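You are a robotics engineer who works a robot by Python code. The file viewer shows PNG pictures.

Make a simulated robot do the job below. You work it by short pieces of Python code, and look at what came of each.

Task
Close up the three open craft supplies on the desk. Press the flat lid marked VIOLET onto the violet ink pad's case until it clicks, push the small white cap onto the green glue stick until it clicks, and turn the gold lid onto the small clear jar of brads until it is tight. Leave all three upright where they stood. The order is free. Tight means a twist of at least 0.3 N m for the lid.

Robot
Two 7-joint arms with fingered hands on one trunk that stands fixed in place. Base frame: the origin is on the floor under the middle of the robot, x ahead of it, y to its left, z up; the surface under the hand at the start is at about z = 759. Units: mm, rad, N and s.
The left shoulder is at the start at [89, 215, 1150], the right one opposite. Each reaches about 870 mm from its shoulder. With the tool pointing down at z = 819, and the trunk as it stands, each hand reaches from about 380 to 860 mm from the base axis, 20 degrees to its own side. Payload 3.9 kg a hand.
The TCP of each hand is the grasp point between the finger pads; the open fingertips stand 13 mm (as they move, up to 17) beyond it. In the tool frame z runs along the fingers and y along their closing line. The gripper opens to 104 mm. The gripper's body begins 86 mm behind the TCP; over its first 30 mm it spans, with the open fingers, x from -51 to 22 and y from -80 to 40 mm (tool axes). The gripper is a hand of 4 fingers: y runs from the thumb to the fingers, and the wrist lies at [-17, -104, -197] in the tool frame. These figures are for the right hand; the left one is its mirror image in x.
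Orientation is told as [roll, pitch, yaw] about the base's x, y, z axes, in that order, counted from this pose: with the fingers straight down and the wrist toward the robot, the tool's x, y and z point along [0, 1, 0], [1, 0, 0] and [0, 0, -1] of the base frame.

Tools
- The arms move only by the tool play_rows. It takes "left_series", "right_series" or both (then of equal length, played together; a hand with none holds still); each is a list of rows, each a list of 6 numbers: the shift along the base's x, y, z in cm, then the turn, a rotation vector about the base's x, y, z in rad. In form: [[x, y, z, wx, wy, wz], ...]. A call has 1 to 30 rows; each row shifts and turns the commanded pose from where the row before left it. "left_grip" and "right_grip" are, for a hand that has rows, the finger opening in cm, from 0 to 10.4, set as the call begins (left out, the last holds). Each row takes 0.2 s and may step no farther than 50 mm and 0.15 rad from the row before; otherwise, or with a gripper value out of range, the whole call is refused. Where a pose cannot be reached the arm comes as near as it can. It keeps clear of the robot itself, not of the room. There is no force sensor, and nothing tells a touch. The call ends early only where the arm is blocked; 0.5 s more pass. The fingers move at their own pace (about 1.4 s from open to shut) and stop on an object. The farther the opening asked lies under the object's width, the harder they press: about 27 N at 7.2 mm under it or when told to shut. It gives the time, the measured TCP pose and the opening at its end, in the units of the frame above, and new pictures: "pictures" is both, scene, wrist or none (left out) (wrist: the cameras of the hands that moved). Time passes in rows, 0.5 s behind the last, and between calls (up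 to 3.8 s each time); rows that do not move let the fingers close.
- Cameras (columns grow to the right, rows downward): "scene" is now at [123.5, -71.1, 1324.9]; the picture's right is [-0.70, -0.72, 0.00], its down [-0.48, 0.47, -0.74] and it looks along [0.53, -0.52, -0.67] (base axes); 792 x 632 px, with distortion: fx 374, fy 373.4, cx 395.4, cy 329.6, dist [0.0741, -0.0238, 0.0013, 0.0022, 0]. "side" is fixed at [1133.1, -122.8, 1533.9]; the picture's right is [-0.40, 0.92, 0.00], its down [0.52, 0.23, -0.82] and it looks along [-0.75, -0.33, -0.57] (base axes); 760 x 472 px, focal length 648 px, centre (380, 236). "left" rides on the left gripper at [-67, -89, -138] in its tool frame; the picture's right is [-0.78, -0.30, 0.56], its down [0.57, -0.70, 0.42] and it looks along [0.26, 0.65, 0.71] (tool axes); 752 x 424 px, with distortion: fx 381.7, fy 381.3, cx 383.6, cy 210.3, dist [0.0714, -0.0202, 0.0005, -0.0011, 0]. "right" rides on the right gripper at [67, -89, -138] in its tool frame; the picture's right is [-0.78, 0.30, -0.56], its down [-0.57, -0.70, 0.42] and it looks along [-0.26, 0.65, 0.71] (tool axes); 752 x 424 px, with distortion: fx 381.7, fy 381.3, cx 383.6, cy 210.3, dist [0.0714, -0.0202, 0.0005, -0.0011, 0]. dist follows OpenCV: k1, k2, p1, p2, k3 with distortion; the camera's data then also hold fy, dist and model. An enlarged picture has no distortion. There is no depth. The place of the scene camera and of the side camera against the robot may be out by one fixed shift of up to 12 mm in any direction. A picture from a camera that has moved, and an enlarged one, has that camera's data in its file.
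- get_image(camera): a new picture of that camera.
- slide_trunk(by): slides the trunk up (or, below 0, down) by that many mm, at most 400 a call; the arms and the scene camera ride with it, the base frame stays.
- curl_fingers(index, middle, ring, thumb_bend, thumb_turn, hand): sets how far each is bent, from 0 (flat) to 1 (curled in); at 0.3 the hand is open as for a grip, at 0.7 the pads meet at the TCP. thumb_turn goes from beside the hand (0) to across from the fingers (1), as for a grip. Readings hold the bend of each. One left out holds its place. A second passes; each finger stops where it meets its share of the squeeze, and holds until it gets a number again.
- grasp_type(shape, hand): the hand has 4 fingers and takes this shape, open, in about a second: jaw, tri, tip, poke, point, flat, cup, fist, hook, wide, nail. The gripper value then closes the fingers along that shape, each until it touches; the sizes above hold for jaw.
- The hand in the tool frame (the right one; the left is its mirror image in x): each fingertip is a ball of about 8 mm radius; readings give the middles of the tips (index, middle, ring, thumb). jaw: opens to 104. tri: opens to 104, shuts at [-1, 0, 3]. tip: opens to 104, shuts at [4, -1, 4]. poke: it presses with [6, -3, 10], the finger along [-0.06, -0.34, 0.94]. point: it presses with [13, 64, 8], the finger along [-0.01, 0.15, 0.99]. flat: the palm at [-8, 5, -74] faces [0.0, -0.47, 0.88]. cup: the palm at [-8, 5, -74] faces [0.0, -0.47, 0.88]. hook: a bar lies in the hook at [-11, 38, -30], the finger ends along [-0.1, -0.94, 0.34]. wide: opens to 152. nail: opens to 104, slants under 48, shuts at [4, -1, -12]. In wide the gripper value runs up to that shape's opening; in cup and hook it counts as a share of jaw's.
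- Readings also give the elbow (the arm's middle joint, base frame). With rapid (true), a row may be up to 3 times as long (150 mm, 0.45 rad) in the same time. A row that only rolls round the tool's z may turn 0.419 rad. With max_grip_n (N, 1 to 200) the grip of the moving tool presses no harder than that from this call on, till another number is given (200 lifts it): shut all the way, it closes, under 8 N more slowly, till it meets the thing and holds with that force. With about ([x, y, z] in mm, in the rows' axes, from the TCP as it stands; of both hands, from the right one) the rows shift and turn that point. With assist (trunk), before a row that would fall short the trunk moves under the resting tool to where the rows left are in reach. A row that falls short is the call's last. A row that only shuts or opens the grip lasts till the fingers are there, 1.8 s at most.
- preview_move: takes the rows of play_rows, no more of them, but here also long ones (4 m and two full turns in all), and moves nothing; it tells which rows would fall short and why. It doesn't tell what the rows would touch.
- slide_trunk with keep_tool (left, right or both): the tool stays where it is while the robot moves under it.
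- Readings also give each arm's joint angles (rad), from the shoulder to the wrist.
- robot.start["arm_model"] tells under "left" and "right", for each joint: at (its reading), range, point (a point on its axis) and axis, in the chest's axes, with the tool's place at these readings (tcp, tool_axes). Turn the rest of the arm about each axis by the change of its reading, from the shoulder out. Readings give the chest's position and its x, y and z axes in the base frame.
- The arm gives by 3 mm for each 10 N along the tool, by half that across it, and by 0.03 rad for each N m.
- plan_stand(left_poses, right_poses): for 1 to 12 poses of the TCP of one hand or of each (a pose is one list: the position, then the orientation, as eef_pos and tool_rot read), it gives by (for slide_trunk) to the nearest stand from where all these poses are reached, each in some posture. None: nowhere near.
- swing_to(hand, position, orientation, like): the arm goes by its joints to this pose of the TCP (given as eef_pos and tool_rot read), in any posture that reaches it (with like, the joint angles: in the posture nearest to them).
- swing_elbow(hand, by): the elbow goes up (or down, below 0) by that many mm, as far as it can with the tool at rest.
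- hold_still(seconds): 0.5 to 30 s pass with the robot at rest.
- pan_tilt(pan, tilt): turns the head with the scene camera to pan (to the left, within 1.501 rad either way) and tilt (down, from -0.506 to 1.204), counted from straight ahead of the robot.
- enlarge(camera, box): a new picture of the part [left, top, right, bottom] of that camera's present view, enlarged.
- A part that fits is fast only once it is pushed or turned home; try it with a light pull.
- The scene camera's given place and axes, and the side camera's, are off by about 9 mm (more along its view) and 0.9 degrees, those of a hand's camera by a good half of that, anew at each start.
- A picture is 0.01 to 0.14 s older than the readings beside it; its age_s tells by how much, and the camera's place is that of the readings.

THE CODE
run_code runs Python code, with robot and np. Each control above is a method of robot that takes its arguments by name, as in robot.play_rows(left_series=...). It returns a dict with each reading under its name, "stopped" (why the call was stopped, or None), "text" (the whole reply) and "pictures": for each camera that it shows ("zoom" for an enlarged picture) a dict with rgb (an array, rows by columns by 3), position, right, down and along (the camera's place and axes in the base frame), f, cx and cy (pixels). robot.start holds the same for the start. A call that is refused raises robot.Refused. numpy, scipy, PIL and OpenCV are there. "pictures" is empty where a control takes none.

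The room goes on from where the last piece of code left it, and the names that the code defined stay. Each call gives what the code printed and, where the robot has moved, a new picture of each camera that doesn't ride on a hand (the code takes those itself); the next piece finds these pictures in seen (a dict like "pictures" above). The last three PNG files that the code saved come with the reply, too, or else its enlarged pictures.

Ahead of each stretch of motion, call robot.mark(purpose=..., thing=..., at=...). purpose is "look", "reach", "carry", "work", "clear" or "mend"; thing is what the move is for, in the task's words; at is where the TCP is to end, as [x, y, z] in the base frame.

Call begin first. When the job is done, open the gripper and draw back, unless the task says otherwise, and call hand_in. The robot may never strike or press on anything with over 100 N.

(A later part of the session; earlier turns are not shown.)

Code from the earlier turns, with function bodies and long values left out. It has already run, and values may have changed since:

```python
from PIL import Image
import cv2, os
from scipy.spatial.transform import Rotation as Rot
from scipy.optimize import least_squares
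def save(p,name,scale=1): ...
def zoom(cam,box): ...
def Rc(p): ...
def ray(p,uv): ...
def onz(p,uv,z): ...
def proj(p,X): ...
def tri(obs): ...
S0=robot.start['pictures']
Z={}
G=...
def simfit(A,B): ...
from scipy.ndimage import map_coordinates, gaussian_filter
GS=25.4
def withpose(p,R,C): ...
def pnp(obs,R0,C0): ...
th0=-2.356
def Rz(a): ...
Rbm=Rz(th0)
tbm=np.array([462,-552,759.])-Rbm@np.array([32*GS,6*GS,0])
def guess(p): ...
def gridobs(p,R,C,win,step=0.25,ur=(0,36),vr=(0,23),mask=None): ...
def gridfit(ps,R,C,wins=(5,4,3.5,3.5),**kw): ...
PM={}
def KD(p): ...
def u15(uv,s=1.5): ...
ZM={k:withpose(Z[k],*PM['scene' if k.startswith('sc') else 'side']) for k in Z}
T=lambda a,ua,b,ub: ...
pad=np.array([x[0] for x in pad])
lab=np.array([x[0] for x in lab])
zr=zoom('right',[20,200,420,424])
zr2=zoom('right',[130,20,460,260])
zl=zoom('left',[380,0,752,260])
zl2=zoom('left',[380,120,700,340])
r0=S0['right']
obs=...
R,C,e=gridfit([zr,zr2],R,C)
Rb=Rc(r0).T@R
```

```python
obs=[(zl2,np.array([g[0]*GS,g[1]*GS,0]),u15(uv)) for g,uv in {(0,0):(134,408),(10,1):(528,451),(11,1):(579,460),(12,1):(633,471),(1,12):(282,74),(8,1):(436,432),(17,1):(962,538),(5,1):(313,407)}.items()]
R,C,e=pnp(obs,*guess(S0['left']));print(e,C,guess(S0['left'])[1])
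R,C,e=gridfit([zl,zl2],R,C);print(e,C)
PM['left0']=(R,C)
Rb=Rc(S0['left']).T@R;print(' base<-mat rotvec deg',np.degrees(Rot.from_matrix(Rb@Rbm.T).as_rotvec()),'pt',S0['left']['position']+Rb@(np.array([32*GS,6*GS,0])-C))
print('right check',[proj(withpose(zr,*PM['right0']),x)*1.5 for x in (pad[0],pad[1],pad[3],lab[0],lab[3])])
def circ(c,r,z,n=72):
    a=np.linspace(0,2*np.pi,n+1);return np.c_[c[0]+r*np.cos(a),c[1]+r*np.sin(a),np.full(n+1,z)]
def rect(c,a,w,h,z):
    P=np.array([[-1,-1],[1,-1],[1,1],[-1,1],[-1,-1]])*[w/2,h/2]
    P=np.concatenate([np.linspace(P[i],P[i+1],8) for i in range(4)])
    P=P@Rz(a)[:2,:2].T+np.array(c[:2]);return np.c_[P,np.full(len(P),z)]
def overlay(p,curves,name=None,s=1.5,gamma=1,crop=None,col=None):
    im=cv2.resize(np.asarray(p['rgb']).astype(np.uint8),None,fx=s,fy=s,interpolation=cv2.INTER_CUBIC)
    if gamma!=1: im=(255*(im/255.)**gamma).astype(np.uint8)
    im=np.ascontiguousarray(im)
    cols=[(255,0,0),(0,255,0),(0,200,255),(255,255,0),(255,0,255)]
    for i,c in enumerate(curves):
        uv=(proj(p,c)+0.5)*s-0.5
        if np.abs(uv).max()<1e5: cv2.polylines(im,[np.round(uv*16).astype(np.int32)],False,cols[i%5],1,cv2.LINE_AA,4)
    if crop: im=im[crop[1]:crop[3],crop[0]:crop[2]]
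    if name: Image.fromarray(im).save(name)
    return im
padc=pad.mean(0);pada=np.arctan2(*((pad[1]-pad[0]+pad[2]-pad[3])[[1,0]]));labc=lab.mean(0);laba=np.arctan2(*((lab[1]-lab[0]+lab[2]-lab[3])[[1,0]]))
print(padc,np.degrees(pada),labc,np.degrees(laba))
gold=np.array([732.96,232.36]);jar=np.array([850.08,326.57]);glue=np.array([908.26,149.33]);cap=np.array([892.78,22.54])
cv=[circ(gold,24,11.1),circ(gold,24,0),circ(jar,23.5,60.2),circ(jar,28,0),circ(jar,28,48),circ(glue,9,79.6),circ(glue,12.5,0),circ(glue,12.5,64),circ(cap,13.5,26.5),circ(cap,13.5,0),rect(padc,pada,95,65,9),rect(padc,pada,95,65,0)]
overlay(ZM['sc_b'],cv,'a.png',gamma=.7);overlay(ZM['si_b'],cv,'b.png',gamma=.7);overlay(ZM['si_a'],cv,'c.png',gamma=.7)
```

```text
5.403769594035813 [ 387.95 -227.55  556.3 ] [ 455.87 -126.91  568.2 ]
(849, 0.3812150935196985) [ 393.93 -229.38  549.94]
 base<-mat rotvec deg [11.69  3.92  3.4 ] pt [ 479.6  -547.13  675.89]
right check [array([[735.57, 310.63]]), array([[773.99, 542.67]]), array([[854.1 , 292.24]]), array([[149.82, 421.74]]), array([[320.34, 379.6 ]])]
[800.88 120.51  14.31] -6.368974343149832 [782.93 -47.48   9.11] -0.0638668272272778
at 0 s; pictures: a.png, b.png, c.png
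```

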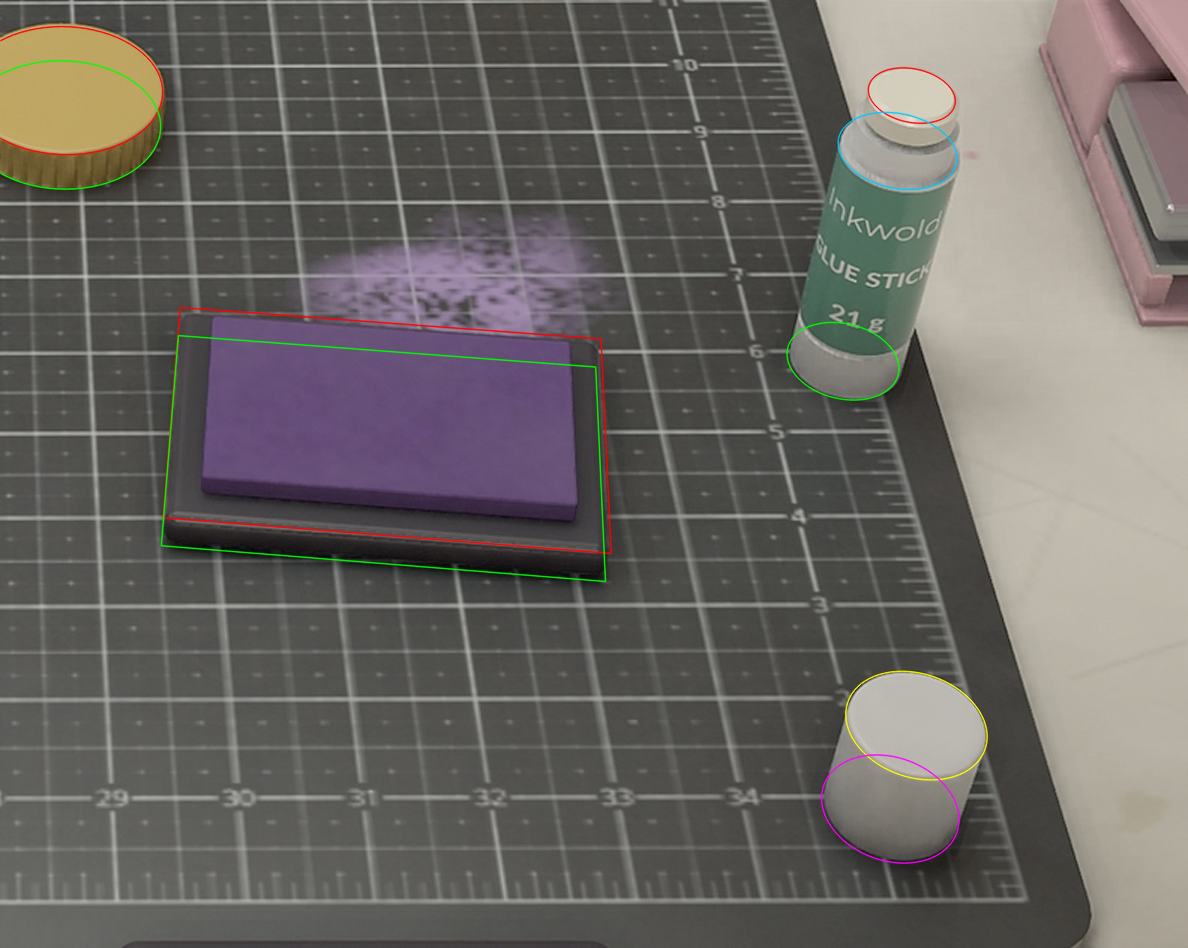

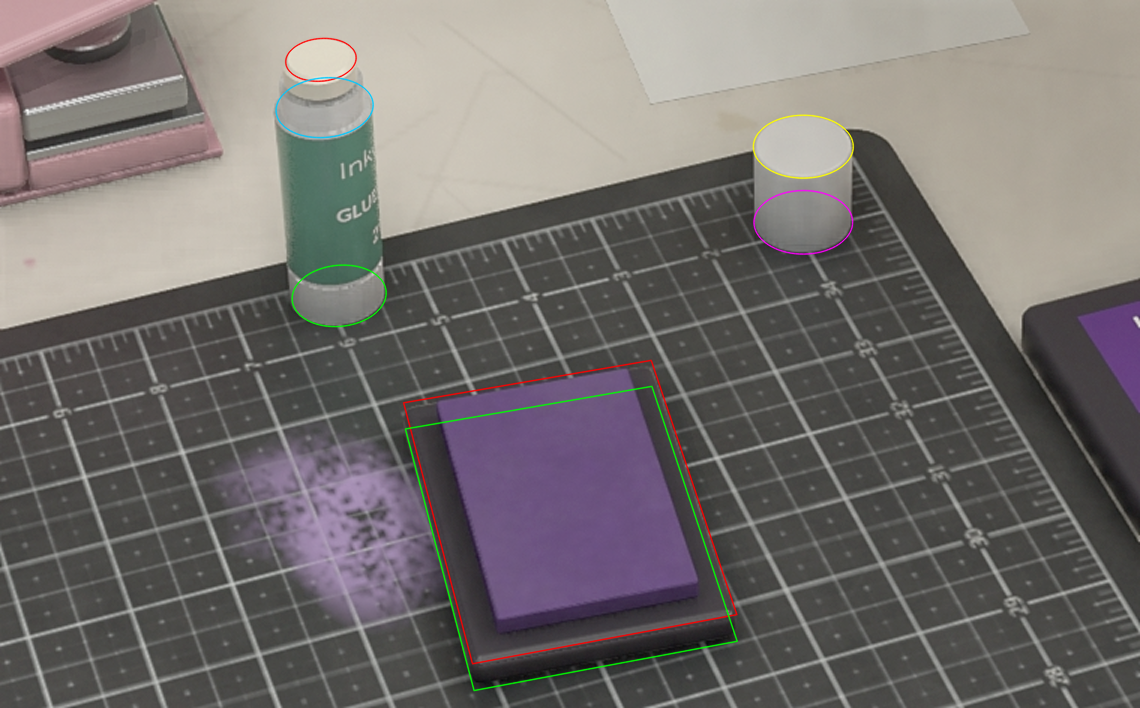

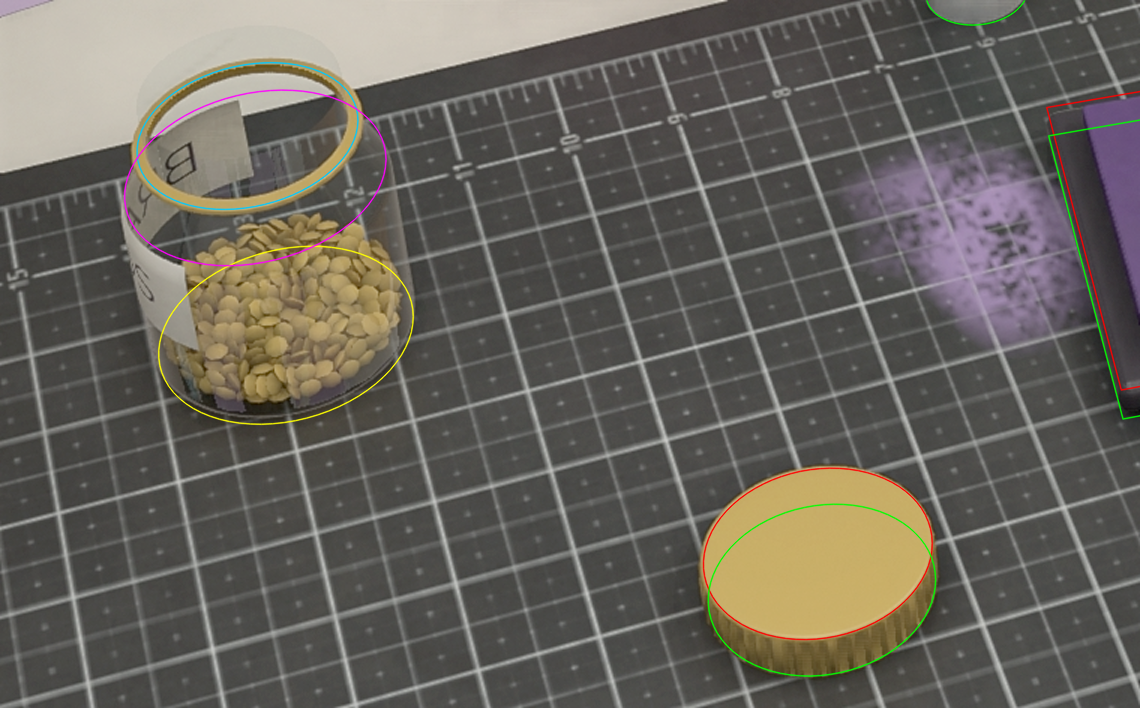

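```python
obs=[(zl2,np.array([g[0]*GS,g[1]*GS,0]),u15(uv)) for g,uv in {(0,0):(134,408),(10,1):(528,451),(11,1):(579,460),(12,1):(633,471),(8,1):(436,432),(5,1):(313,407)}.items()]
R0,C0=guess(S0['left'])
for p,X,uv in obs: print(X/GS,onz(withpose(p,R0,C0),uv,0)/GS)
for uv in[(282,74),(962,538)]: print(onz(withpose(zl2,R0,C0),u15(uv),0)/GS)
Z['si_j']=zoom('side',[165,310,235,380]);ZM['si_j']=withpose(Z['si_j'],*PM['side'])
Z['sc_j']=zoom('scene',[430,245,492,300]);ZM['sc_j']=withpose(Z['sc_j'],*PM['scene'])
cv=[circ(jar,22,70),circ(jar,24.5,60.2),circ(jar,28.5,2),circ(jar,28.5,48)]
a=overlay(ZM['si_j'],[],s=2);b=overlay(ZM['si_j'],cv,s=2)
Image.fromarray(np.hstack([a[:,350:1150],b[:,350:1150]])).save('a.png')
a=overlay(ZM['sc_j'],[],s=1.5,gamma=.7);b=overlay(ZM['sc_j'],cv,s=1.5,gamma=.7)
Image.fromarray(np.hstack([a[:,250:950],b[:,250:950]])).save('b.png')
overlay(ZM['sc_c'],[rect(labc,laba,100,70,9.1),rect(labc,laba,100,70,-3)],'c.png',gamma=.6)
```

```text
[0. 0. 0.] [-0.27 -0.66  0.  ]
[10.  1.  0.] [9.91 0.34 0.  ]
[11.  1.  0.] [10.93  0.37  0.  ]
[12.  1.  0.] [11.95  0.37  0.  ]
[8. 1. 0.] [7.9  0.34 0.  ]
[5. 1. 0.] [4.82 0.34 0.  ]
[0.67 9.58 0.  ]
[17.05  0.38  0.  ]
at 0 s; pictures: a.png, b.png, c.png
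```

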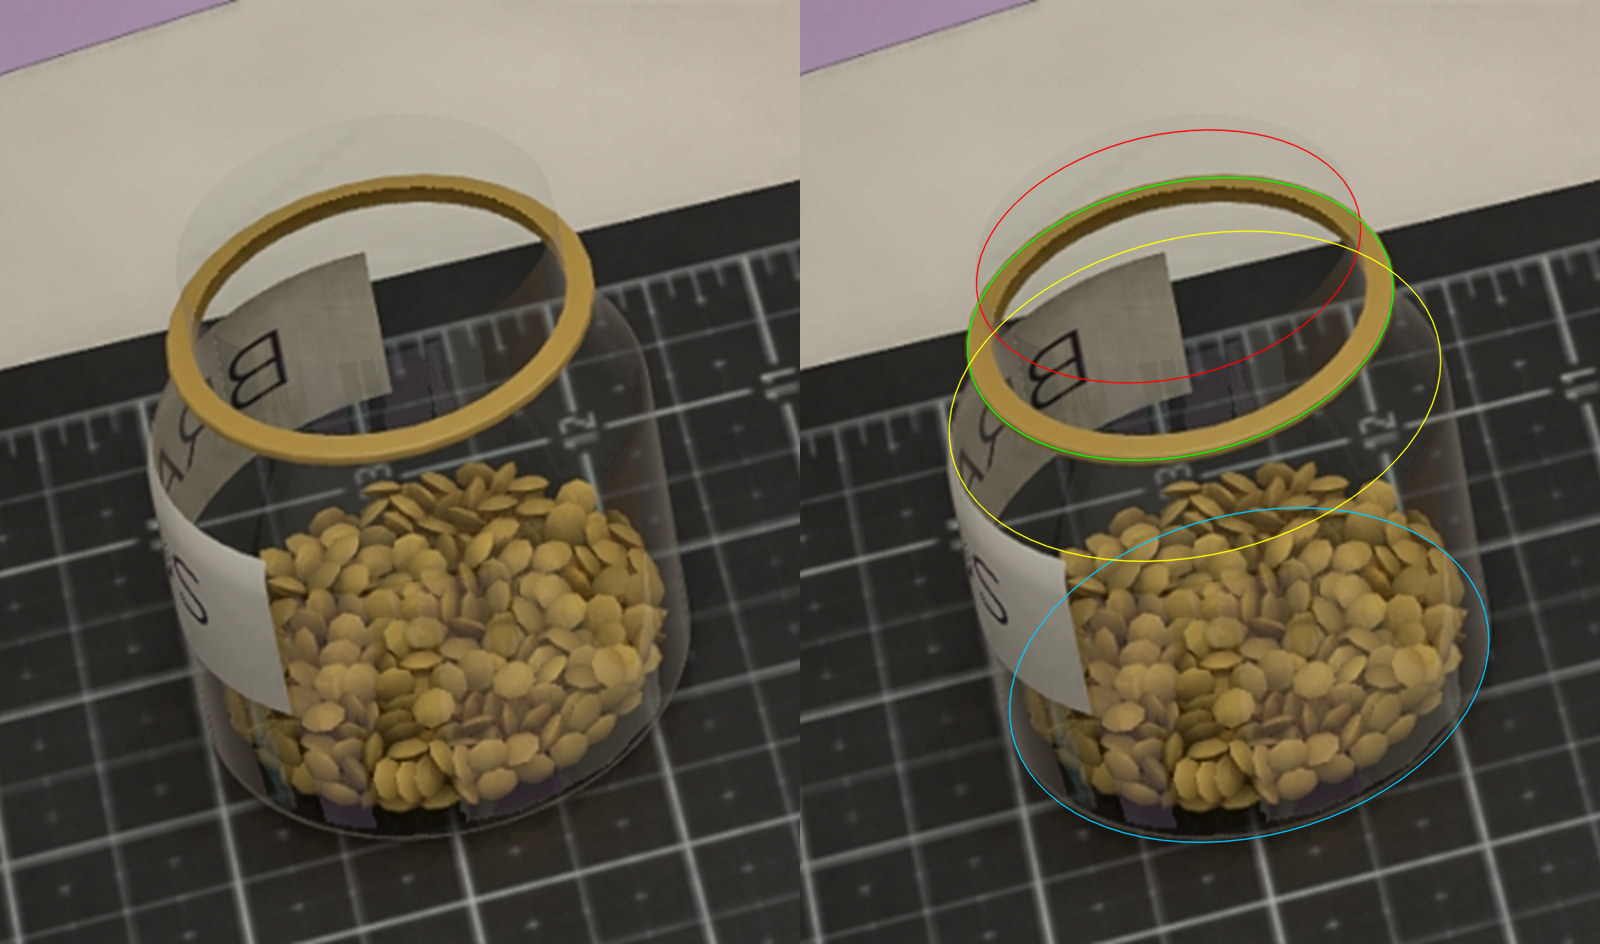

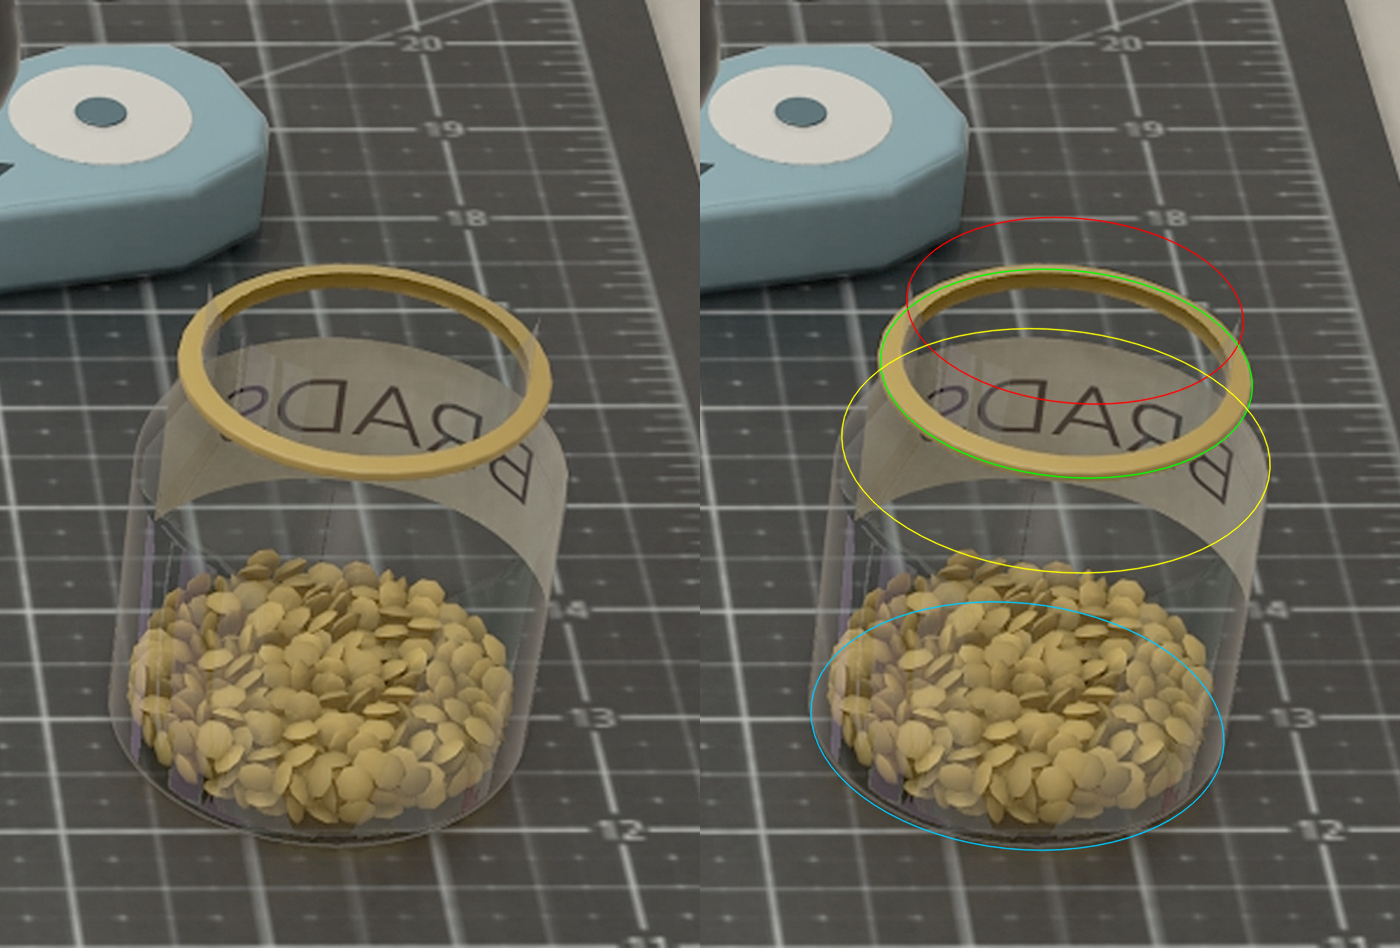

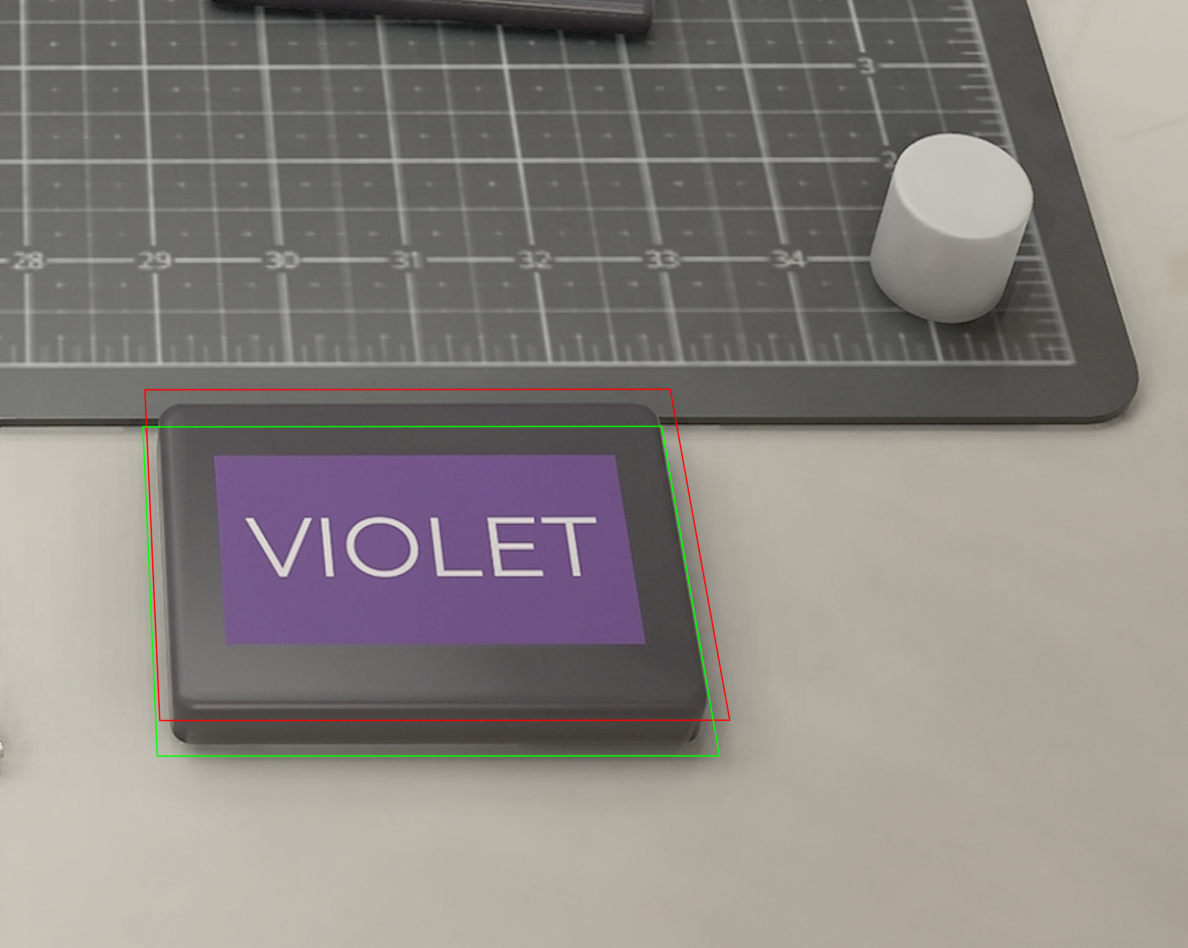

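```python
obs.append((zl2,np.array([1*GS,10*GS,0]),u15((282,74))));obs.append((zl2,np.array([17*GS,1*GS,0]),u15((962,538))))
R,C,e=pnp(obs,R0,C0);print(e,C)
R,C,e=gridfit([zl,zl2],R,C);print(e,C)
PM['left0']=(R,C)
Rb=Rc(S0['left']).T@R;print(' base<-mat rotvec deg',np.degrees(Rot.from_matrix(Rb@Rbm.T).as_rotvec()),'pt',S0['left']['position']+Rb@(np.array([32*GS,6*GS,0])-C))
tbm=np.array([445.5,-546,759.])-Rbm@np.array([32*GS,6*GS,0])
def m2b(X): 
    X=np.array(X,float)
    if X.shape[-1]==2: X=np.r_[X,0]
    return X@Rbm.T+tbm
def b2m(X): return (np.array(X,float)-tbm)@Rbm
for n,x in dict(gold=gold,jar=jar,glue=glue,cap=cap,pad=padc,lid=labc).items(): print(n,m2b(x))
T0=np.array([[0,1,0],[1,0,0],[0,0,-1.]]).T
def Rtool(rpy): return Rot.from_euler('xyz',rpy).as_matrix()@T0
AM=robot.start['arm_model']
def fk(side,q,chest=np.array([0,0,1121.8]),pts=False):
    m=AM[side];R=np.eye(3);t=np.zeros(3);P=[]
    for i in range(7):
        a=np.array(m['axis'][i]);a=a/np.linalg.norm(a);p=np.array(m['point'][i])
        P.append(R@p+t+chest)
        Ri=Rot.from_rotvec(a*(q[i]-m['at'][i])).as_matrix()
        t=t+R@(p-Ri@p);R=R@Ri
    pos=R@np.array(m['tcp'])+t+chest;Rt=R@np.array(m['tool_axes']).T
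    return (pos,Rt,np.array(P)) if pts else (pos,Rt)
def ik(side,pos,Rt,q0,chest=np.array([0,0,1121.8]),w=0.3,mar=0.03):
    rg=np.array(AM[side]['range']);lo=rg[:,0]+mar;hi=rg[:,1]-mar;q0=np.clip(q0,lo+1e-6,hi-1e-6)
    def f(q):
        p,R=fk(side,q,chest);return np.r_[p-pos,200*Rot.from_matrix(R@Rt.T).as_rotvec(),w*(q-q0)]
    r=least_squares(f,q0,bounds=(lo,hi),max_nfev=60);return r.x,np.linalg.norm(r.fun[:6])
print(robot.preview_move.__doc__)
p0=np.array(robot.start['right_eef_pos'])
for name,tg,yaw in(('lid',m2b(labc)+[0,0,10],-0.785),('lid',m2b(labc)+[0,0,10],0.785),('lid',m2b(labc)+[0,0,10],-2.356),('cap',m2b(cap)+[0,0,25],-0.785),('gold',m2b(gold)+[0,0,20],0),('jar',m2b(jar)+[0,0,80],0)):
    r=robot.preview_move(right_series=[list((tg-p0)/10)+[0,0,yaw]]);print(name,yaw,r['text'])
```

```text
0.31947569211883403 [ 454.03 -103.47  558.47]
(2895, 0.03569733876109515) [ 451.47 -106.2   558.7 ]
 base<-mat rotvec deg [ 0.   -0.38  0.16] pt [ 449.24 -540.63  768.01]
gold [ 558.5  -546.06  759.  ]
jar [ 542.32 -695.5   759.  ]
glue [ 375.84 -611.34  759.  ]
cap [ 297.11 -510.76  759.  ]
pad [ 431.37 -515.03  773.31]
lid [ 325.25 -383.57  768.11]
None
lid -0.785 right hand would fall short: row 1 (row 1: joint 4, 7 at its end (1 is at the shoulder); short by 92.0 mm and 0.279 rad; another posture of the arm reaches the last pose; with assist the robot looks for a place from which the rows are in reach)
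right fingertips at the last pose, as now bent (base frame): [[376.0, -417.0, 775.0], [360.0, -434.0, 774.0], [343.0, -450.0, 778.0], [283.0, -341.0, 778.0]]
lid 0.785 every row is in reach
right fingertips at the last pose, as now bent (base frame): [[359.0, -333.0, 775.0], [376.0, -349.0, 774.0], [392.0, -366.0, 778.0], [283.0, -426.0, 778.0]]
lid -2.356 right hand would fall short: row 1 (row 1: joint 6, 7 at its end (1 is at the shoulder); short by 237.0 mm and 2.199 rad; another posture of the arm reaches the last pose; with assist the robot looks for a place from which the rows are in reach)
right fingertips at the last pose, as now bent (base frame): [[292.0, -434.0, 775.0], [275.0, -418.0, 774.0], [259.0, -400.0, 778.0], [368.0, -341.0, 778.0]]
cap -0.785 every row is in reach
right fingertips at the last pose, as now bent (base frame): [[348.0, -544.0, 781.0], [332.0, -561.0, 780.0], [314.0, -577.0, 784.0], [255.0, -468.0, 783.0]]
gold 0 every row is in reach
right fingertips at the last pose, as now bent (base frame): [[618.0, -534.0, 776.0], [619.0, -557.0, 775.0], [618.0, -581.0, 779.0], [499.0, -546.0, 778.0]]
jar 0 every row is in reach
right fingertips at the last pose, as now bent (base frame): [[602.0, -683.0, 836.0], [603.0, -706.0, 835.0], [602.0, -730.0, 839.0], [483.0, -695.0, 838.0]]
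at 0 s; pictures: scene, side
```

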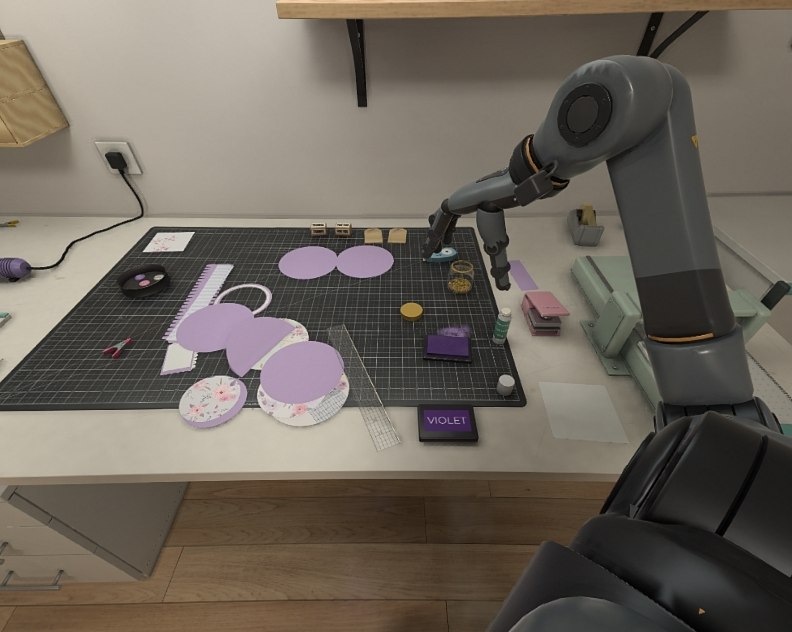

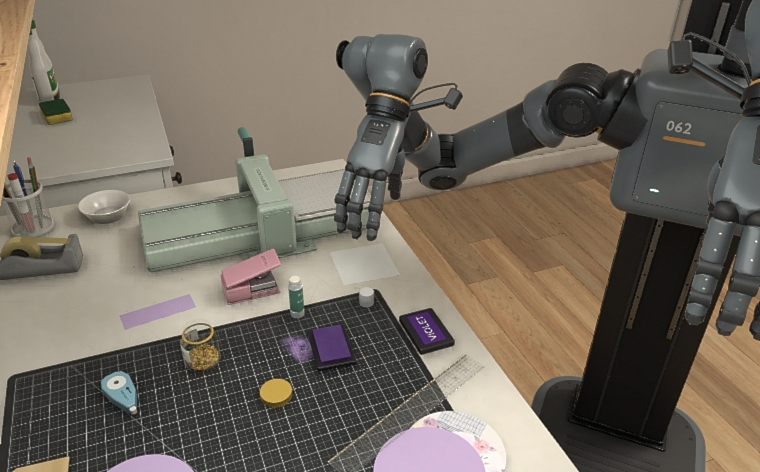

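```python
q0=np.array(robot.start['right_joint angles'])
spots=dict(lid=m2b(labc)+[0,0,8],pad=m2b(padc)+[0,0,14],cap=m2b(cap)+[0,0,22],glue=m2b(glue)+[0,0,90],gold=m2b(gold)+[0,0,17],jar=m2b(jar)+[0,0,78])
rg=np.array(AM['right']['range'])
for n,tg in spots.items():
    print(n,tg)
    qs,e=ik('right',tg,Rtool([0,0,0]),q0)
    for d in(1,-1):
        q=qs.copy()
        for yaw in np.arange(0,2.7,0.26)*d:
            q,e=ik('right',tg,Rtool([0,0,yaw]),q,w=2)
            P=fk('right',q,pts=True)[2]
            if e>3: break
            if abs(round(yaw/0.26))%2==1 or yaw==0: print('  %.2f'%yaw,q,'e %.1f'%e,'elbow',P[3].round())
```

```text
lid [ 325.25 -383.57  776.11]
  0.00 [-0.68  0.33  0.59  2.27 -2.24  1.19  2.75] e 0.0 elbow [-106. -317.  905.]
  0.26 [-0.66  0.41  0.59  2.17 -2.05  1.23  2.48] e 0.0 elbow [ -97. -340.  910.]
  0.78 [-0.55  0.57  0.56  1.98 -1.79  1.42  2.01] e 0.0 elbow [ -64. -383.  916.]
  1.30 [-0.42  0.73  0.45  1.81 -1.66  1.65  1.61] e 0.0 elbow [ -19. -421.  927.]
  1.82 [-0.27  0.86  0.29  1.69 -1.63  1.86  1.25] e 0.0 elbow [  28. -448.  942.]
  2.34 [-0.13  1.03  0.06  1.64 -1.63  1.98  0.88] e 0.0 elbow [  68. -472.  972.]
  -0.00 [-0.68  0.33  0.59  2.27 -2.24  1.19  2.75] e 0.0 elbow [-106. -317.  905.]
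  -0.26 [-0.66  0.18  0.59  2.37 -2.49  1.24  2.97] e 0.0 elbow [-100. -277.  888.]
pad [ 431.37 -515.03  787.31]
  0.00 [-0.22  0.57  0.69  1.71 -2.2   1.31  2.59] e 0.0 elbow [  27. -393.  890.]
  0.26 [-0.18  0.62  0.68  1.59 -2.05  1.38  2.3 ] e 0.0 elbow [  40. -405.  897.]
  0.78 [-0.05  0.74  0.61  1.34 -1.88  1.6   1.8 ] e 0.0 elbow [  79. -430.  918.]
  1.30 [ 0.11  0.85  0.46  1.08 -1.84  1.84  1.33] e 0.0 elbow [ 126. -448.  946.]
  1.82 [ 0.28  1.01  0.12  0.89 -1.76  1.98  0.87] e 0.0 elbow [ 165. -464.  987.]
  2.34 [ 0.5   1.19 -0.48  0.83 -1.55  1.98  0.43] e 0.0 elbow [ 194. -475. 1039.]
  -0.00 [-0.22  0.57  0.69  1.71 -2.2   1.31  2.59] e 0.0 elbow [  27. -393.  890.]
  -0.26 [-0.23  0.5   0.7   1.82 -2.41  1.3   2.87] e 0.0 elbow [  24. -377.  880.]
cap [ 297.11 -510.76  781.  ]
  0.00 [-0.53  0.32  0.9   1.96 -2.06  1.36  2.39] e 0.0 elbow [ -71. -327.  887.]
  0.26 [-0.5   0.4   0.89  1.85 -1.93  1.45  2.14] e 0.0 elbow [ -61. -350.  893.]
  0.78 [-0.43  0.58  0.81  1.64 -1.78  1.66  1.71] e 0.0 elbow [ -33. -394.  909.]
  1.30 [-0.34  0.75  0.68  1.46 -1.72  1.88  1.31] e 0.0 elbow [   1. -432.  931.]
  1.82 [-0.29  0.97  0.44  1.36 -1.64  1.98  0.92] e 0.0 elbow [  27. -468.  971.]
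  2.34 [-0.24  1.22  0.14  1.36 -1.57  1.98  0.52] e 0.0 elbow [  52. -496. 1024.]
  -0.00 [-0.53  0.32  0.9   1.96 -2.06  1.36  2.39] e 0.0 elbow [ -71. -327.  887.]
  -0.26 [-0.53  0.23  0.91  2.07 -2.24  1.32  2.64] e 0.0 elbow [ -71. -303.  877.]
  -0.78 [-0.33 -0.08  1.    2.28 -2.77  1.41  2.97] e 0.0 elbow [ -11. -221.  842.]
glue [ 375.84 -611.34  849.  ]
  0.00 [-0.22  0.69  0.94  1.55 -2.07  1.48  2.4 ] e 0.0 elbow [  26. -425.  917.]
  0.26 [-0.17  0.75  0.92  1.41 -1.96  1.57  2.13] e 0.0 elbow [  41. -438.  928.]
  0.78 [-0.05  0.9   0.81  1.13 -1.85  1.79  1.64] e 0.0 elbow [  78. -463.  959.]
  1.30 [ 0.1   1.08  0.54  0.85 -1.77  1.98  1.15] e 0.0 elbow [ 116. -484. 1002.]
  1.82 [ 0.3   1.37 -0.28  0.68 -1.33  1.98  0.64] e 0.1 elbow [ 147. -500. 1071.]
  2.34 [ 0.64  1.48 -0.95  0.71 -1.23  1.98  0.16] e 0.1 elbow [ 175. -497. 1111.]
  -0.00 [-0.22  0.69  0.94  1.55 -2.07  1.48  2.4 ] e 0.0 elbow [  26. -425.  917.]
  -0.26 [-0.24  0.63  0.95  1.68 -2.22  1.43  2.67] e 0.0 elbow [  19. -412.  907.]
  -0.78 [ 0.01  0.33  1.08  1.93 -2.83  1.58  2.97] e 0.2 elbow [  87. -342.  857.]
gold [ 558.5  -546.06  776.  ]
  0.00 [ 0.2   0.67  0.55  1.22 -2.33  1.22  2.51] e 0.0 elbow [ 151. -411.  914.]
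  0.26 [ 0.27  0.7   0.56  1.07 -2.21  1.3   2.19] e 0.0 elbow [ 169. -416.  927.]
  0.78 [ 0.5   0.8   0.51  0.66 -2.13  1.52  1.59] e 0.0 elbow [ 220. -428.  974.]
  -0.00 [ 0.2   0.67  0.55  1.22 -2.33  1.22  2.51] e 0.0 elbow [ 151. -411.  914.]
  -0.26 [ 0.17  0.62  0.56  1.34 -2.53  1.2   2.84] e 0.0 elbow [ 144. -401.  903.]
jar [ 542.32 -695.5   837.  ]
  0.00 [ 0.52  0.96  0.72  0.56 -2.35  1.26  2.11] e 0.0 elbow [ 206. -459. 1013.]
  0.26 [ 0.79  1.07  1.14  0.14 -2.83  1.29  1.68] e 2.4 elbow [ 227. -469. 1075.]
  -0.00 [ 0.52  0.96  0.72  0.56 -2.35  1.26  2.11] e 0.0 elbow [ 206. -459. 1013.]
  -0.26 [ 0.4   0.89  0.72  0.8  -2.44  1.21  2.47] e 0.0 elbow [ 188. -452.  984.]
at 0 s; pictures: none, as the robot has not moved
```

```python
q1=np.array([-0.2,0.6,0.6,1.7,0.9,-1.3,-0.3])
for n,tg in spots.items():
    print(n,tg)
    qs,e=ik('right',tg,Rtool([0,0,-0.785]),q1)
    for d in(1,-1):
        q=qs.copy()
        for i,yaw in enumerate(-0.785+np.arange(0,2.1,0.2)*d):
            q,e=ik('right',tg,Rtool([0,0,yaw]),q,w=2)
            P=fk('right',q,pts=True)[2]
            if e>3: break
            if (i%2==0 or n=='jar') and not(d==-1 and i==0): print('  %.2f'%yaw,q,'e %.1f'%e,'elbow',P[3].round())
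```

```text
lid [ 325.25 -383.57  776.11]
  -0.79 [-0.57 -0.06  0.02  2.47 -0.33 -1.37  0.54] e 0.0 elbow [ -63. -196.  862.]
  -1.19 [-0.46 -0.19 -0.01  2.37 -0.66 -1.51  0.85] e 0.0 elbow [ -25. -164.  852.]
  -1.58 [-0.3  -0.28  0.04  2.25 -0.88 -1.69  1.13] e 0.0 elbow [  21. -143.  846.]
  -1.99 [-0.11 -0.33  0.17  2.11 -1.01 -1.88  1.39] e 0.0 elbow [  70. -134.  845.]
pad [ 431.37 -515.03  787.31]
  -0.79 [-0.14  0.3   0.36  2.05  0.03 -1.45  0.52] e 0.0 elbow [  55. -319.  848.]
  -0.39 [-0.2   0.4   0.43  2.06  0.4  -1.36  0.15] e 0.0 elbow [  34. -347.  861.]
  0.02 [-0.22  0.51  0.5   2.    0.77 -1.36 -0.25] e 0.0 elbow [  31. -377.  878.]
  0.42 [-0.17  0.62  0.54  1.87  1.09 -1.46 -0.65] e 0.0 elbow [  46. -404.  896.]
  0.82 [-0.08  0.73  0.51  1.7   1.3  -1.62 -1.02] e 0.0 elbow [  74. -427.  915.]
  1.21 [ 0.04  0.83  0.43  1.52  1.42 -1.8  -1.36] e 0.0 elbow [ 108. -444.  937.]
  -1.19 [-0.03  0.23  0.31  1.97 -0.27 -1.59  0.85] e 0.0 elbow [  88. -298.  842.]
  -1.58 [ 0.1   0.18  0.31  1.83 -0.48 -1.76  1.15] e 0.0 elbow [ 128. -283.  843.]
  -1.99 [ 0.24  0.16  0.36  1.66 -0.62 -1.93  1.44] e 0.0 elbow [ 171. -275.  853.]
  -2.39 [ 0.49  0.03  0.64  1.45 -0.91 -1.98  1.63] e 0.0 elbow [ 234. -235.  878.]
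  -2.79 [ 0.77 -0.01  1.02  1.23 -1.18 -1.98  1.89] e 0.0 elbow [ 293. -216.  926.]
cap [ 297.11 -510.76  781.  ]
  -0.79 [-0.45  0.04  0.52  2.37  0.1  -1.38  0.29] e 0.0 elbow [ -39. -243.  852.]
  -0.39 [-0.53  0.17  0.61  2.35  0.52 -1.34 -0.06] e 0.0 elbow [ -65. -279.  868.]
  0.02 [-0.55  0.3   0.7   2.27  0.91 -1.38 -0.43] e 0.0 elbow [ -73. -318.  884.]
  0.42 [-0.52  0.44  0.76  2.15  1.21 -1.5  -0.78] e 0.0 elbow [ -62. -357.  897.]
  0.82 [-0.46  0.58  0.75  2.01  1.41 -1.67 -1.1 ] e 0.0 elbow [ -41. -392.  911.]
  1.21 [-0.39  0.71  0.68  1.88  1.52 -1.84 -1.39] e 0.0 elbow [ -15. -422.  927.]
  -1.19 [-0.33 -0.06  0.46  2.31 -0.28 -1.48  0.61] e 0.0 elbow [  -1. -217.  839.]
  -1.58 [-0.19 -0.11  0.46  2.21 -0.56 -1.63  0.92] e 0.0 elbow [  42. -205.  833.]
  -1.99 [-0.03 -0.11  0.51  2.07 -0.75 -1.81  1.2 ] e 0.0 elbow [  88. -205.  832.]
  -2.39 [ 0.15 -0.11  0.63  1.91 -0.89 -1.98  1.46] e 0.0 elbow [ 138. -206.  839.]
  -2.79 [ 0.48 -0.19  0.99  1.74 -1.15 -1.98  1.64] e 0.0 elbow [ 217. -182.  871.]
glue [ 375.84 -611.34  849.  ]
  -0.79 [-0.21  0.52  0.63  2.04  0.37 -1.5   0.4 ] e 0.0 elbow [  31. -382.  882.]
  -0.39 [-0.25  0.59  0.72  2.    0.71 -1.45  0.  ] e 0.0 elbow [  19. -398.  895.]
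  0.02 [-0.24  0.67  0.78  1.88  1.03 -1.5  -0.41] e 0.0 elbow [  24. -419.  912.]
  0.42 [-0.18  0.78  0.79  1.71  1.27 -1.63 -0.8 ] e 0.0 elbow [  43. -441.  932.]
  0.82 [-0.09  0.9   0.73  1.51  1.43 -1.8  -1.16] e 0.0 elbow [  71. -462.  957.]
  1.21 [ 0.04  1.01  0.6   1.31  1.5  -1.98 -1.51] e 0.0 elbow [ 104. -476.  982.]
  -1.19 [-0.12  0.48  0.54  2.01  0.06 -1.65  0.75] e 0.0 elbow [  59. -371.  872.]
  -1.58 [ 0.    0.47  0.48  1.9  -0.17 -1.83  1.05] e 0.0 elbow [  97. -365.  870.]
  -1.99 [ 0.19  0.4   0.51  1.73 -0.42 -1.98  1.27] e 0.0 elbow [ 153. -346.  871.]
  -2.39 [ 0.5   0.24  0.77  1.49 -0.87 -1.98  1.37] e 0.0 elbow [ 237. -297.  892.]
  -2.79 [ 0.77  0.22  1.07  1.25 -1.19 -1.98  1.64] e 0.0 elbow [ 296. -283.  938.]
gold [ 558.5  -546.06  776.  ]
  -0.79 [ 0.17  0.57  0.17  1.56  0.14 -1.31  0.69] e 0.0 elbow [ 151. -380.  890.]
  -0.39 [ 0.12  0.66  0.2   1.58  0.47 -1.19  0.28] e 0.0 elbow [ 133. -404.  903.]
  0.02 [ 0.14  0.75  0.24  1.5   0.83 -1.18 -0.21] e 0.0 elbow [ 136. -424.  922.]
  0.42 [ 0.24  0.82  0.24  1.32  1.13 -1.29 -0.71] e 0.0 elbow [ 161. -435.  944.]
  0.82 [ 0.43  0.87  0.18  1.03  1.3  -1.49 -1.18] e 0.0 elbow [ 206. -437.  975.]
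  1.21 [ 0.83  0.89 -0.04  0.46  1.32 -1.66 -1.74] e 0.2 elbow [ 283. -416. 1042.]
  -1.19 [ 0.28  0.5   0.14  1.46 -0.1  -1.48  1.05] e 0.0 elbow [ 181. -360.  889.]
  -1.58 [ 0.41  0.45  0.13  1.29 -0.26 -1.66  1.37] e 0.0 elbow [ 220. -342.  900.]
  -1.99 [ 0.58  0.43  0.16  1.04 -0.33 -1.81  1.69] e 0.0 elbow [ 263. -328.  924.]
  -2.39 [ 0.79  0.45  0.2   0.69 -0.32 -1.89  2.04] e 0.0 elbow [ 308. -320.  970.]
  -2.79 [ 1.07  0.69 -0.92  0.33  0.97 -1.86  2.57] e 2.7 elbow [ 339. -338. 1046.]
jar [ 542.32 -695.5   837.  ]
  -0.79 [ 0.34  0.79  0.37  1.21  0.35 -1.25  0.37] e 0.0 elbow [ 187. -428.  949.]
  -0.58 [ 0.33  0.82  0.39  1.2   0.51 -1.22  0.13] e 0.0 elbow [ 182. -435.  955.]
  -0.39 [ 0.34  0.86  0.41  1.15  0.67 -1.22 -0.12] e 0.0 elbow [ 183. -442.  965.]
  -0.18 [ 0.39  0.9   0.42  1.06  0.82 -1.24 -0.38] e 0.0 elbow [ 190. -448.  979.]
  0.02 [ 0.47  0.95  0.41  0.91  0.95 -1.29 -0.65] e 0.0 elbow [ 205. -453.  999.]
  0.21 [ 0.62  1.01  0.35  0.66  1.04 -1.35 -0.95] e 0.1 elbow [ 229. -455. 1034.]
  -0.99 [ 0.37  0.76  0.34  1.2   0.2  -1.29  0.58] e 0.0 elbow [ 196. -421.  947.]
  -1.19 [ 0.42  0.74  0.31  1.15  0.08 -1.36  0.79] e 0.0 elbow [ 209. -414.  949.]
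  -1.39 [ 0.48  0.73  0.28  1.08 -0.03 -1.42  0.98] e 0.0 elbow [ 225. -408.  955.]
  -1.58 [ 0.56  0.72  0.24  0.97 -0.11 -1.49  1.16] e 0.0 elbow [ 244. -402.  965.]
  -1.79 [ 0.66  0.72  0.21  0.82 -0.16 -1.55  1.34] e 0.0 elbow [ 265. -396.  982.]
  -1.99 [ 0.79  0.73  0.16  0.62 -0.19 -1.58  1.52] e 0.0 elbow [ 289. -390. 1009.]
  -2.19 [ 1.02  0.79 -0.2   0.23  0.07 -1.53  1.74] e 0.6 elbow [ 323. -377. 1065.]
at 0 s; pictures: none, as the robot has not moved
```

```python
for z in(870,900,930):
  for qq in([-0.5,0.6,0.5,2.2,1.3,-1.6,-1.0],[-0.3,0.9,0.1,2.2,1.0,-1.5,-1.0],[-0.3,1.2,-0.1,2.2,.8,-1.5,-1.0]):
    tg=np.array([325,-384,z]);qe,e=ik('right',tg,Rtool([0,0,0.785]),np.array(qq),w=2)
    dev=[];zs=[]
    for s in np.linspace(0,1,21):
        p,R,P=fk('right',q0+s*(qe-q0),pts=True);d=tg-p0;t=np.clip((p-p0)@d/(d@d),0,1);dev.append(np.linalg.norm(p-p0-t*d));zs.append(p)
    print(z,qe,'e%.1f'%e,'elbow',P[3].round(),'dev %.0f'%max(dev),zs[int(np.argmax(dev))],'minz',min(x[2] for x in zs).round())
for n in('lid','pad'):
    print(n,ik('right',spots[n],Rtool([0,0,0.73]),np.array([-0.5,0.7,0.4,2.2,1.2,-1.6,-1.0]),w=2))
```

```text
870 [-0.48  0.58  0.68  2.46  1.4  -1.67 -0.63] e0.0 elbow [ -44. -391.  911.] dev 295 [ 409.12 -424.46 1311.44] minz 870.0
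870 [-0.49  0.6   0.68  2.46  1.41 -1.65 -0.62] e0.0 elbow [ -47. -394.  916.] dev 294 [ 409.76 -421.26 1310.46] minz 870.0
870 [-0.53  0.65  0.68  2.46  1.44 -1.59 -0.62] e0.0 elbow [ -55. -404.  929.] dev 292 [ 411.27 -412.54 1307.64] minz 870.0
900 [-0.44  0.63  0.74  2.48  1.48 -1.71 -0.56] e0.0 elbow [ -34. -404.  917.] dev 314 [ 397.84 -423.03 1331.91] minz 900.0
900 [-0.45  0.63  0.75  2.48  1.48 -1.71 -0.56] e0.0 elbow [ -34. -404.  918.] dev 314 [ 397.99 -422.37 1331.69] minz 900.0
900 [-0.48  0.67  0.75  2.48  1.51 -1.66 -0.55] e0.0 elbow [ -42. -412.  929.] dev 312 [ 399.44 -415.37 1329.29] minz 900.0
930 [-0.46  0.73  0.82  2.48  1.59 -1.69 -0.49] e0.1 elbow [ -33. -426.  939.] dev 332 [ 388.37 -413.81 1349.21] minz 930.0
930 [-0.45  0.73  0.82  2.48  1.59 -1.7  -0.49] e0.1 elbow [ -32. -426.  939.] dev 332 [ 388.32 -414.15 1349.34] minz 930.0
930 [-0.46  0.73  0.82  2.48  1.6  -1.69 -0.49] e0.1 elbow [ -33. -427.  940.] dev 332 [ 388.45 -413.41 1349.06] minz 930.0
lid (array([-0.56,  0.48,  0.47,  2.36,  1.18, -1.46, -0.77]), np.float64(0.009806435631380566))
pad (array([-0.14,  0.77,  0.49,  1.74,  1.32, -1.53, -0.92]), np.float64(0.019017646706813728))
at 0 s; pictures: none, as the robot has not moved
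```

```python
cmd={'p':p0.copy(),'R':Rtool([0,0,0])}
last=dict(robot.start)
LOG=[]
def show(r):
    global last
    last=r
    print('t',r['time'],'stopped',r['stopped'],'pos',r['right_eef_pos'],'rot',r['right_tool_rot'],'gap',r['right_finger_gap'])
    print('  cmd',cmd['p'],np.round(Rot.from_matrix(cmd['R']@T0.T).as_euler('xyz'),4).tolist(),'tips',r['right_fingertips'],'bend',r['right_bend'])
    print('  q',r['right_joint angles'],'elbow',r['right_elbow'],'chest',r['chest position'])
    LOG.append((cmd['p'].copy(),cmd['R'].copy(),{k:v for k,v in r.items() if k!='pictures'}))
def mkrows(P,Rs):
    rows=[];p=cmd['p'];R=cmd['R']
    for pi,Ri in zip(P,Rs):
        rows.append([float(x) for x in np.r_[(pi-p)/10,Rot.from_matrix(Ri@R.T).as_rotvec()]]);p=pi;R=Ri
    return rows
def path(wps,rpy=None,n=None,v=32,w=0.11,rfrac=(0,1),ease=True):
    # smooth path from the commanded pose through rounded corners to the last waypoint
    W=np.array([cmd['p']]+[np.array(x,float) for x in wps])
    for _ in range(4):
        if len(W)>2:
            Q=[W[0]]
            for i in range(len(W)-1):
                a,b=W[i],W[i+1]
                if i>0: Q.append(.75*a+.25*b)
                if i<len(W)-2: Q.append(.25*a+.75*b)
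            Q.append(W[-1]);W=np.array(Q)
    L=np.r_[0,np.cumsum(np.linalg.norm(np.diff(W,axis=0),axis=1))]
    R1=cmd['R'] if rpy is None else (rpy if np.ndim(rpy)==2 else Rtool(rpy))
    rv=Rot.from_matrix(R1@cmd['R'].T).as_rotvec()
    if n is None: n=int(np.ceil(max(L[-1]/v,np.linalg.norm(rv)/w/(rfrac[1]-rfrac[0]),1)*(1.25 if ease else 1)))
    if ease and n>2:
        t=(np.arange(n)+.5)/n;sp=np.minimum(1,np.minimum(t,1-t)/0.2);s=np.cumsum(sp)/sp.sum()
    else: s=np.arange(1,n+1)/n
    P=np.array([[np.interp(si*L[-1],L,W[:,k]) if L[-1]>1e-9 else W[0,k] for k in range(3)] for si in s])
    sr=np.clip((s-rfrac[0])/(rfrac[1]-rfrac[0]),0,1)
    return P,[Rot.from_rotvec(rv*x).as_matrix()@cmd['R'] for x in sr]
def play(P,Rs,grip=None,**kw):
    rows=mkrows(P,Rs)
    if grip is not None: kw['right_grip']=grip/10
    r=robot.play_rows(right_series=rows,**kw)
    cmd['p']=np.array(P[-1],float);cmd['R']=Rs[-1];show(r)
    if r['stopped']: print(r['text'])
    return r
def prev(P,Rs): print(robot.preview_move(right_series=mkrows(P,Rs))['text'].split('\n')[0])
def mark(purpose,thing,at): robot.mark(purpose=purpose,thing=thing,at=[float(round(x,1)) for x in at])
tg=m2b(labc);tg[2]=835
P,Rs=path([tg],[0,0,0.785]);prev(P,Rs);print(len(P))
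mark('reach','flat lid marked VIOLET',[tg[0],tg[1],770])
r=robot.grasp_type(shape='tri',hand='right');show(r)
r=play(P,Rs,pictures='wrist')
w=r['pictures']['right'];save(w,'a.png',1.5)
```

```text
every row is in reach
9
t 0.9 stopped None pos [377.3, -450.2, 1019.6] rot [-0.001, 0.0, -0.001] gap 103.7
  cmd [ 377.5 -450.1 1019.6] [0.0, 0.0, 0.0] tips [[12.4, 59.0, 2.4], [-11.6, 60.4, 4.0], [-29.9, -7.5, -51.6], [-0.1, -58.8, 1.1]] bend [0.3, 0.3, 0.93, 0.3, 0.98]
  q [-0.117, 0.855, 0.953, 2.072, -1.97, 1.848, 3.011] elbow [58.7, -456.0, 950.3] chest [-0.3, -0.2, 1121.8]
t 3.1 stopped None pos [326.1, -383.0, 836.4] rot [-0.003, 0.002, 0.781] gap 103.6
  cmd [ 325.25 -383.57  835.  ] [0.0, 0.0, 0.785] tips [[12.4, 59.0, 2.4], [-11.6, 60.4, 4.0], [-30.6, -7.2, -53.0], [-0.1, -58.8, 1.1]] bend [0.3, 0.3, 0.95, 0.3, 0.98]
  q [-0.429, 0.492, 0.707, 2.072, -1.834, 1.665, 2.091] elbow [-34.2, -370.7, 892.9] chest [-0.5, -0.6, 1120.3]
at 3 s; pictures: scene, side, a.png
```

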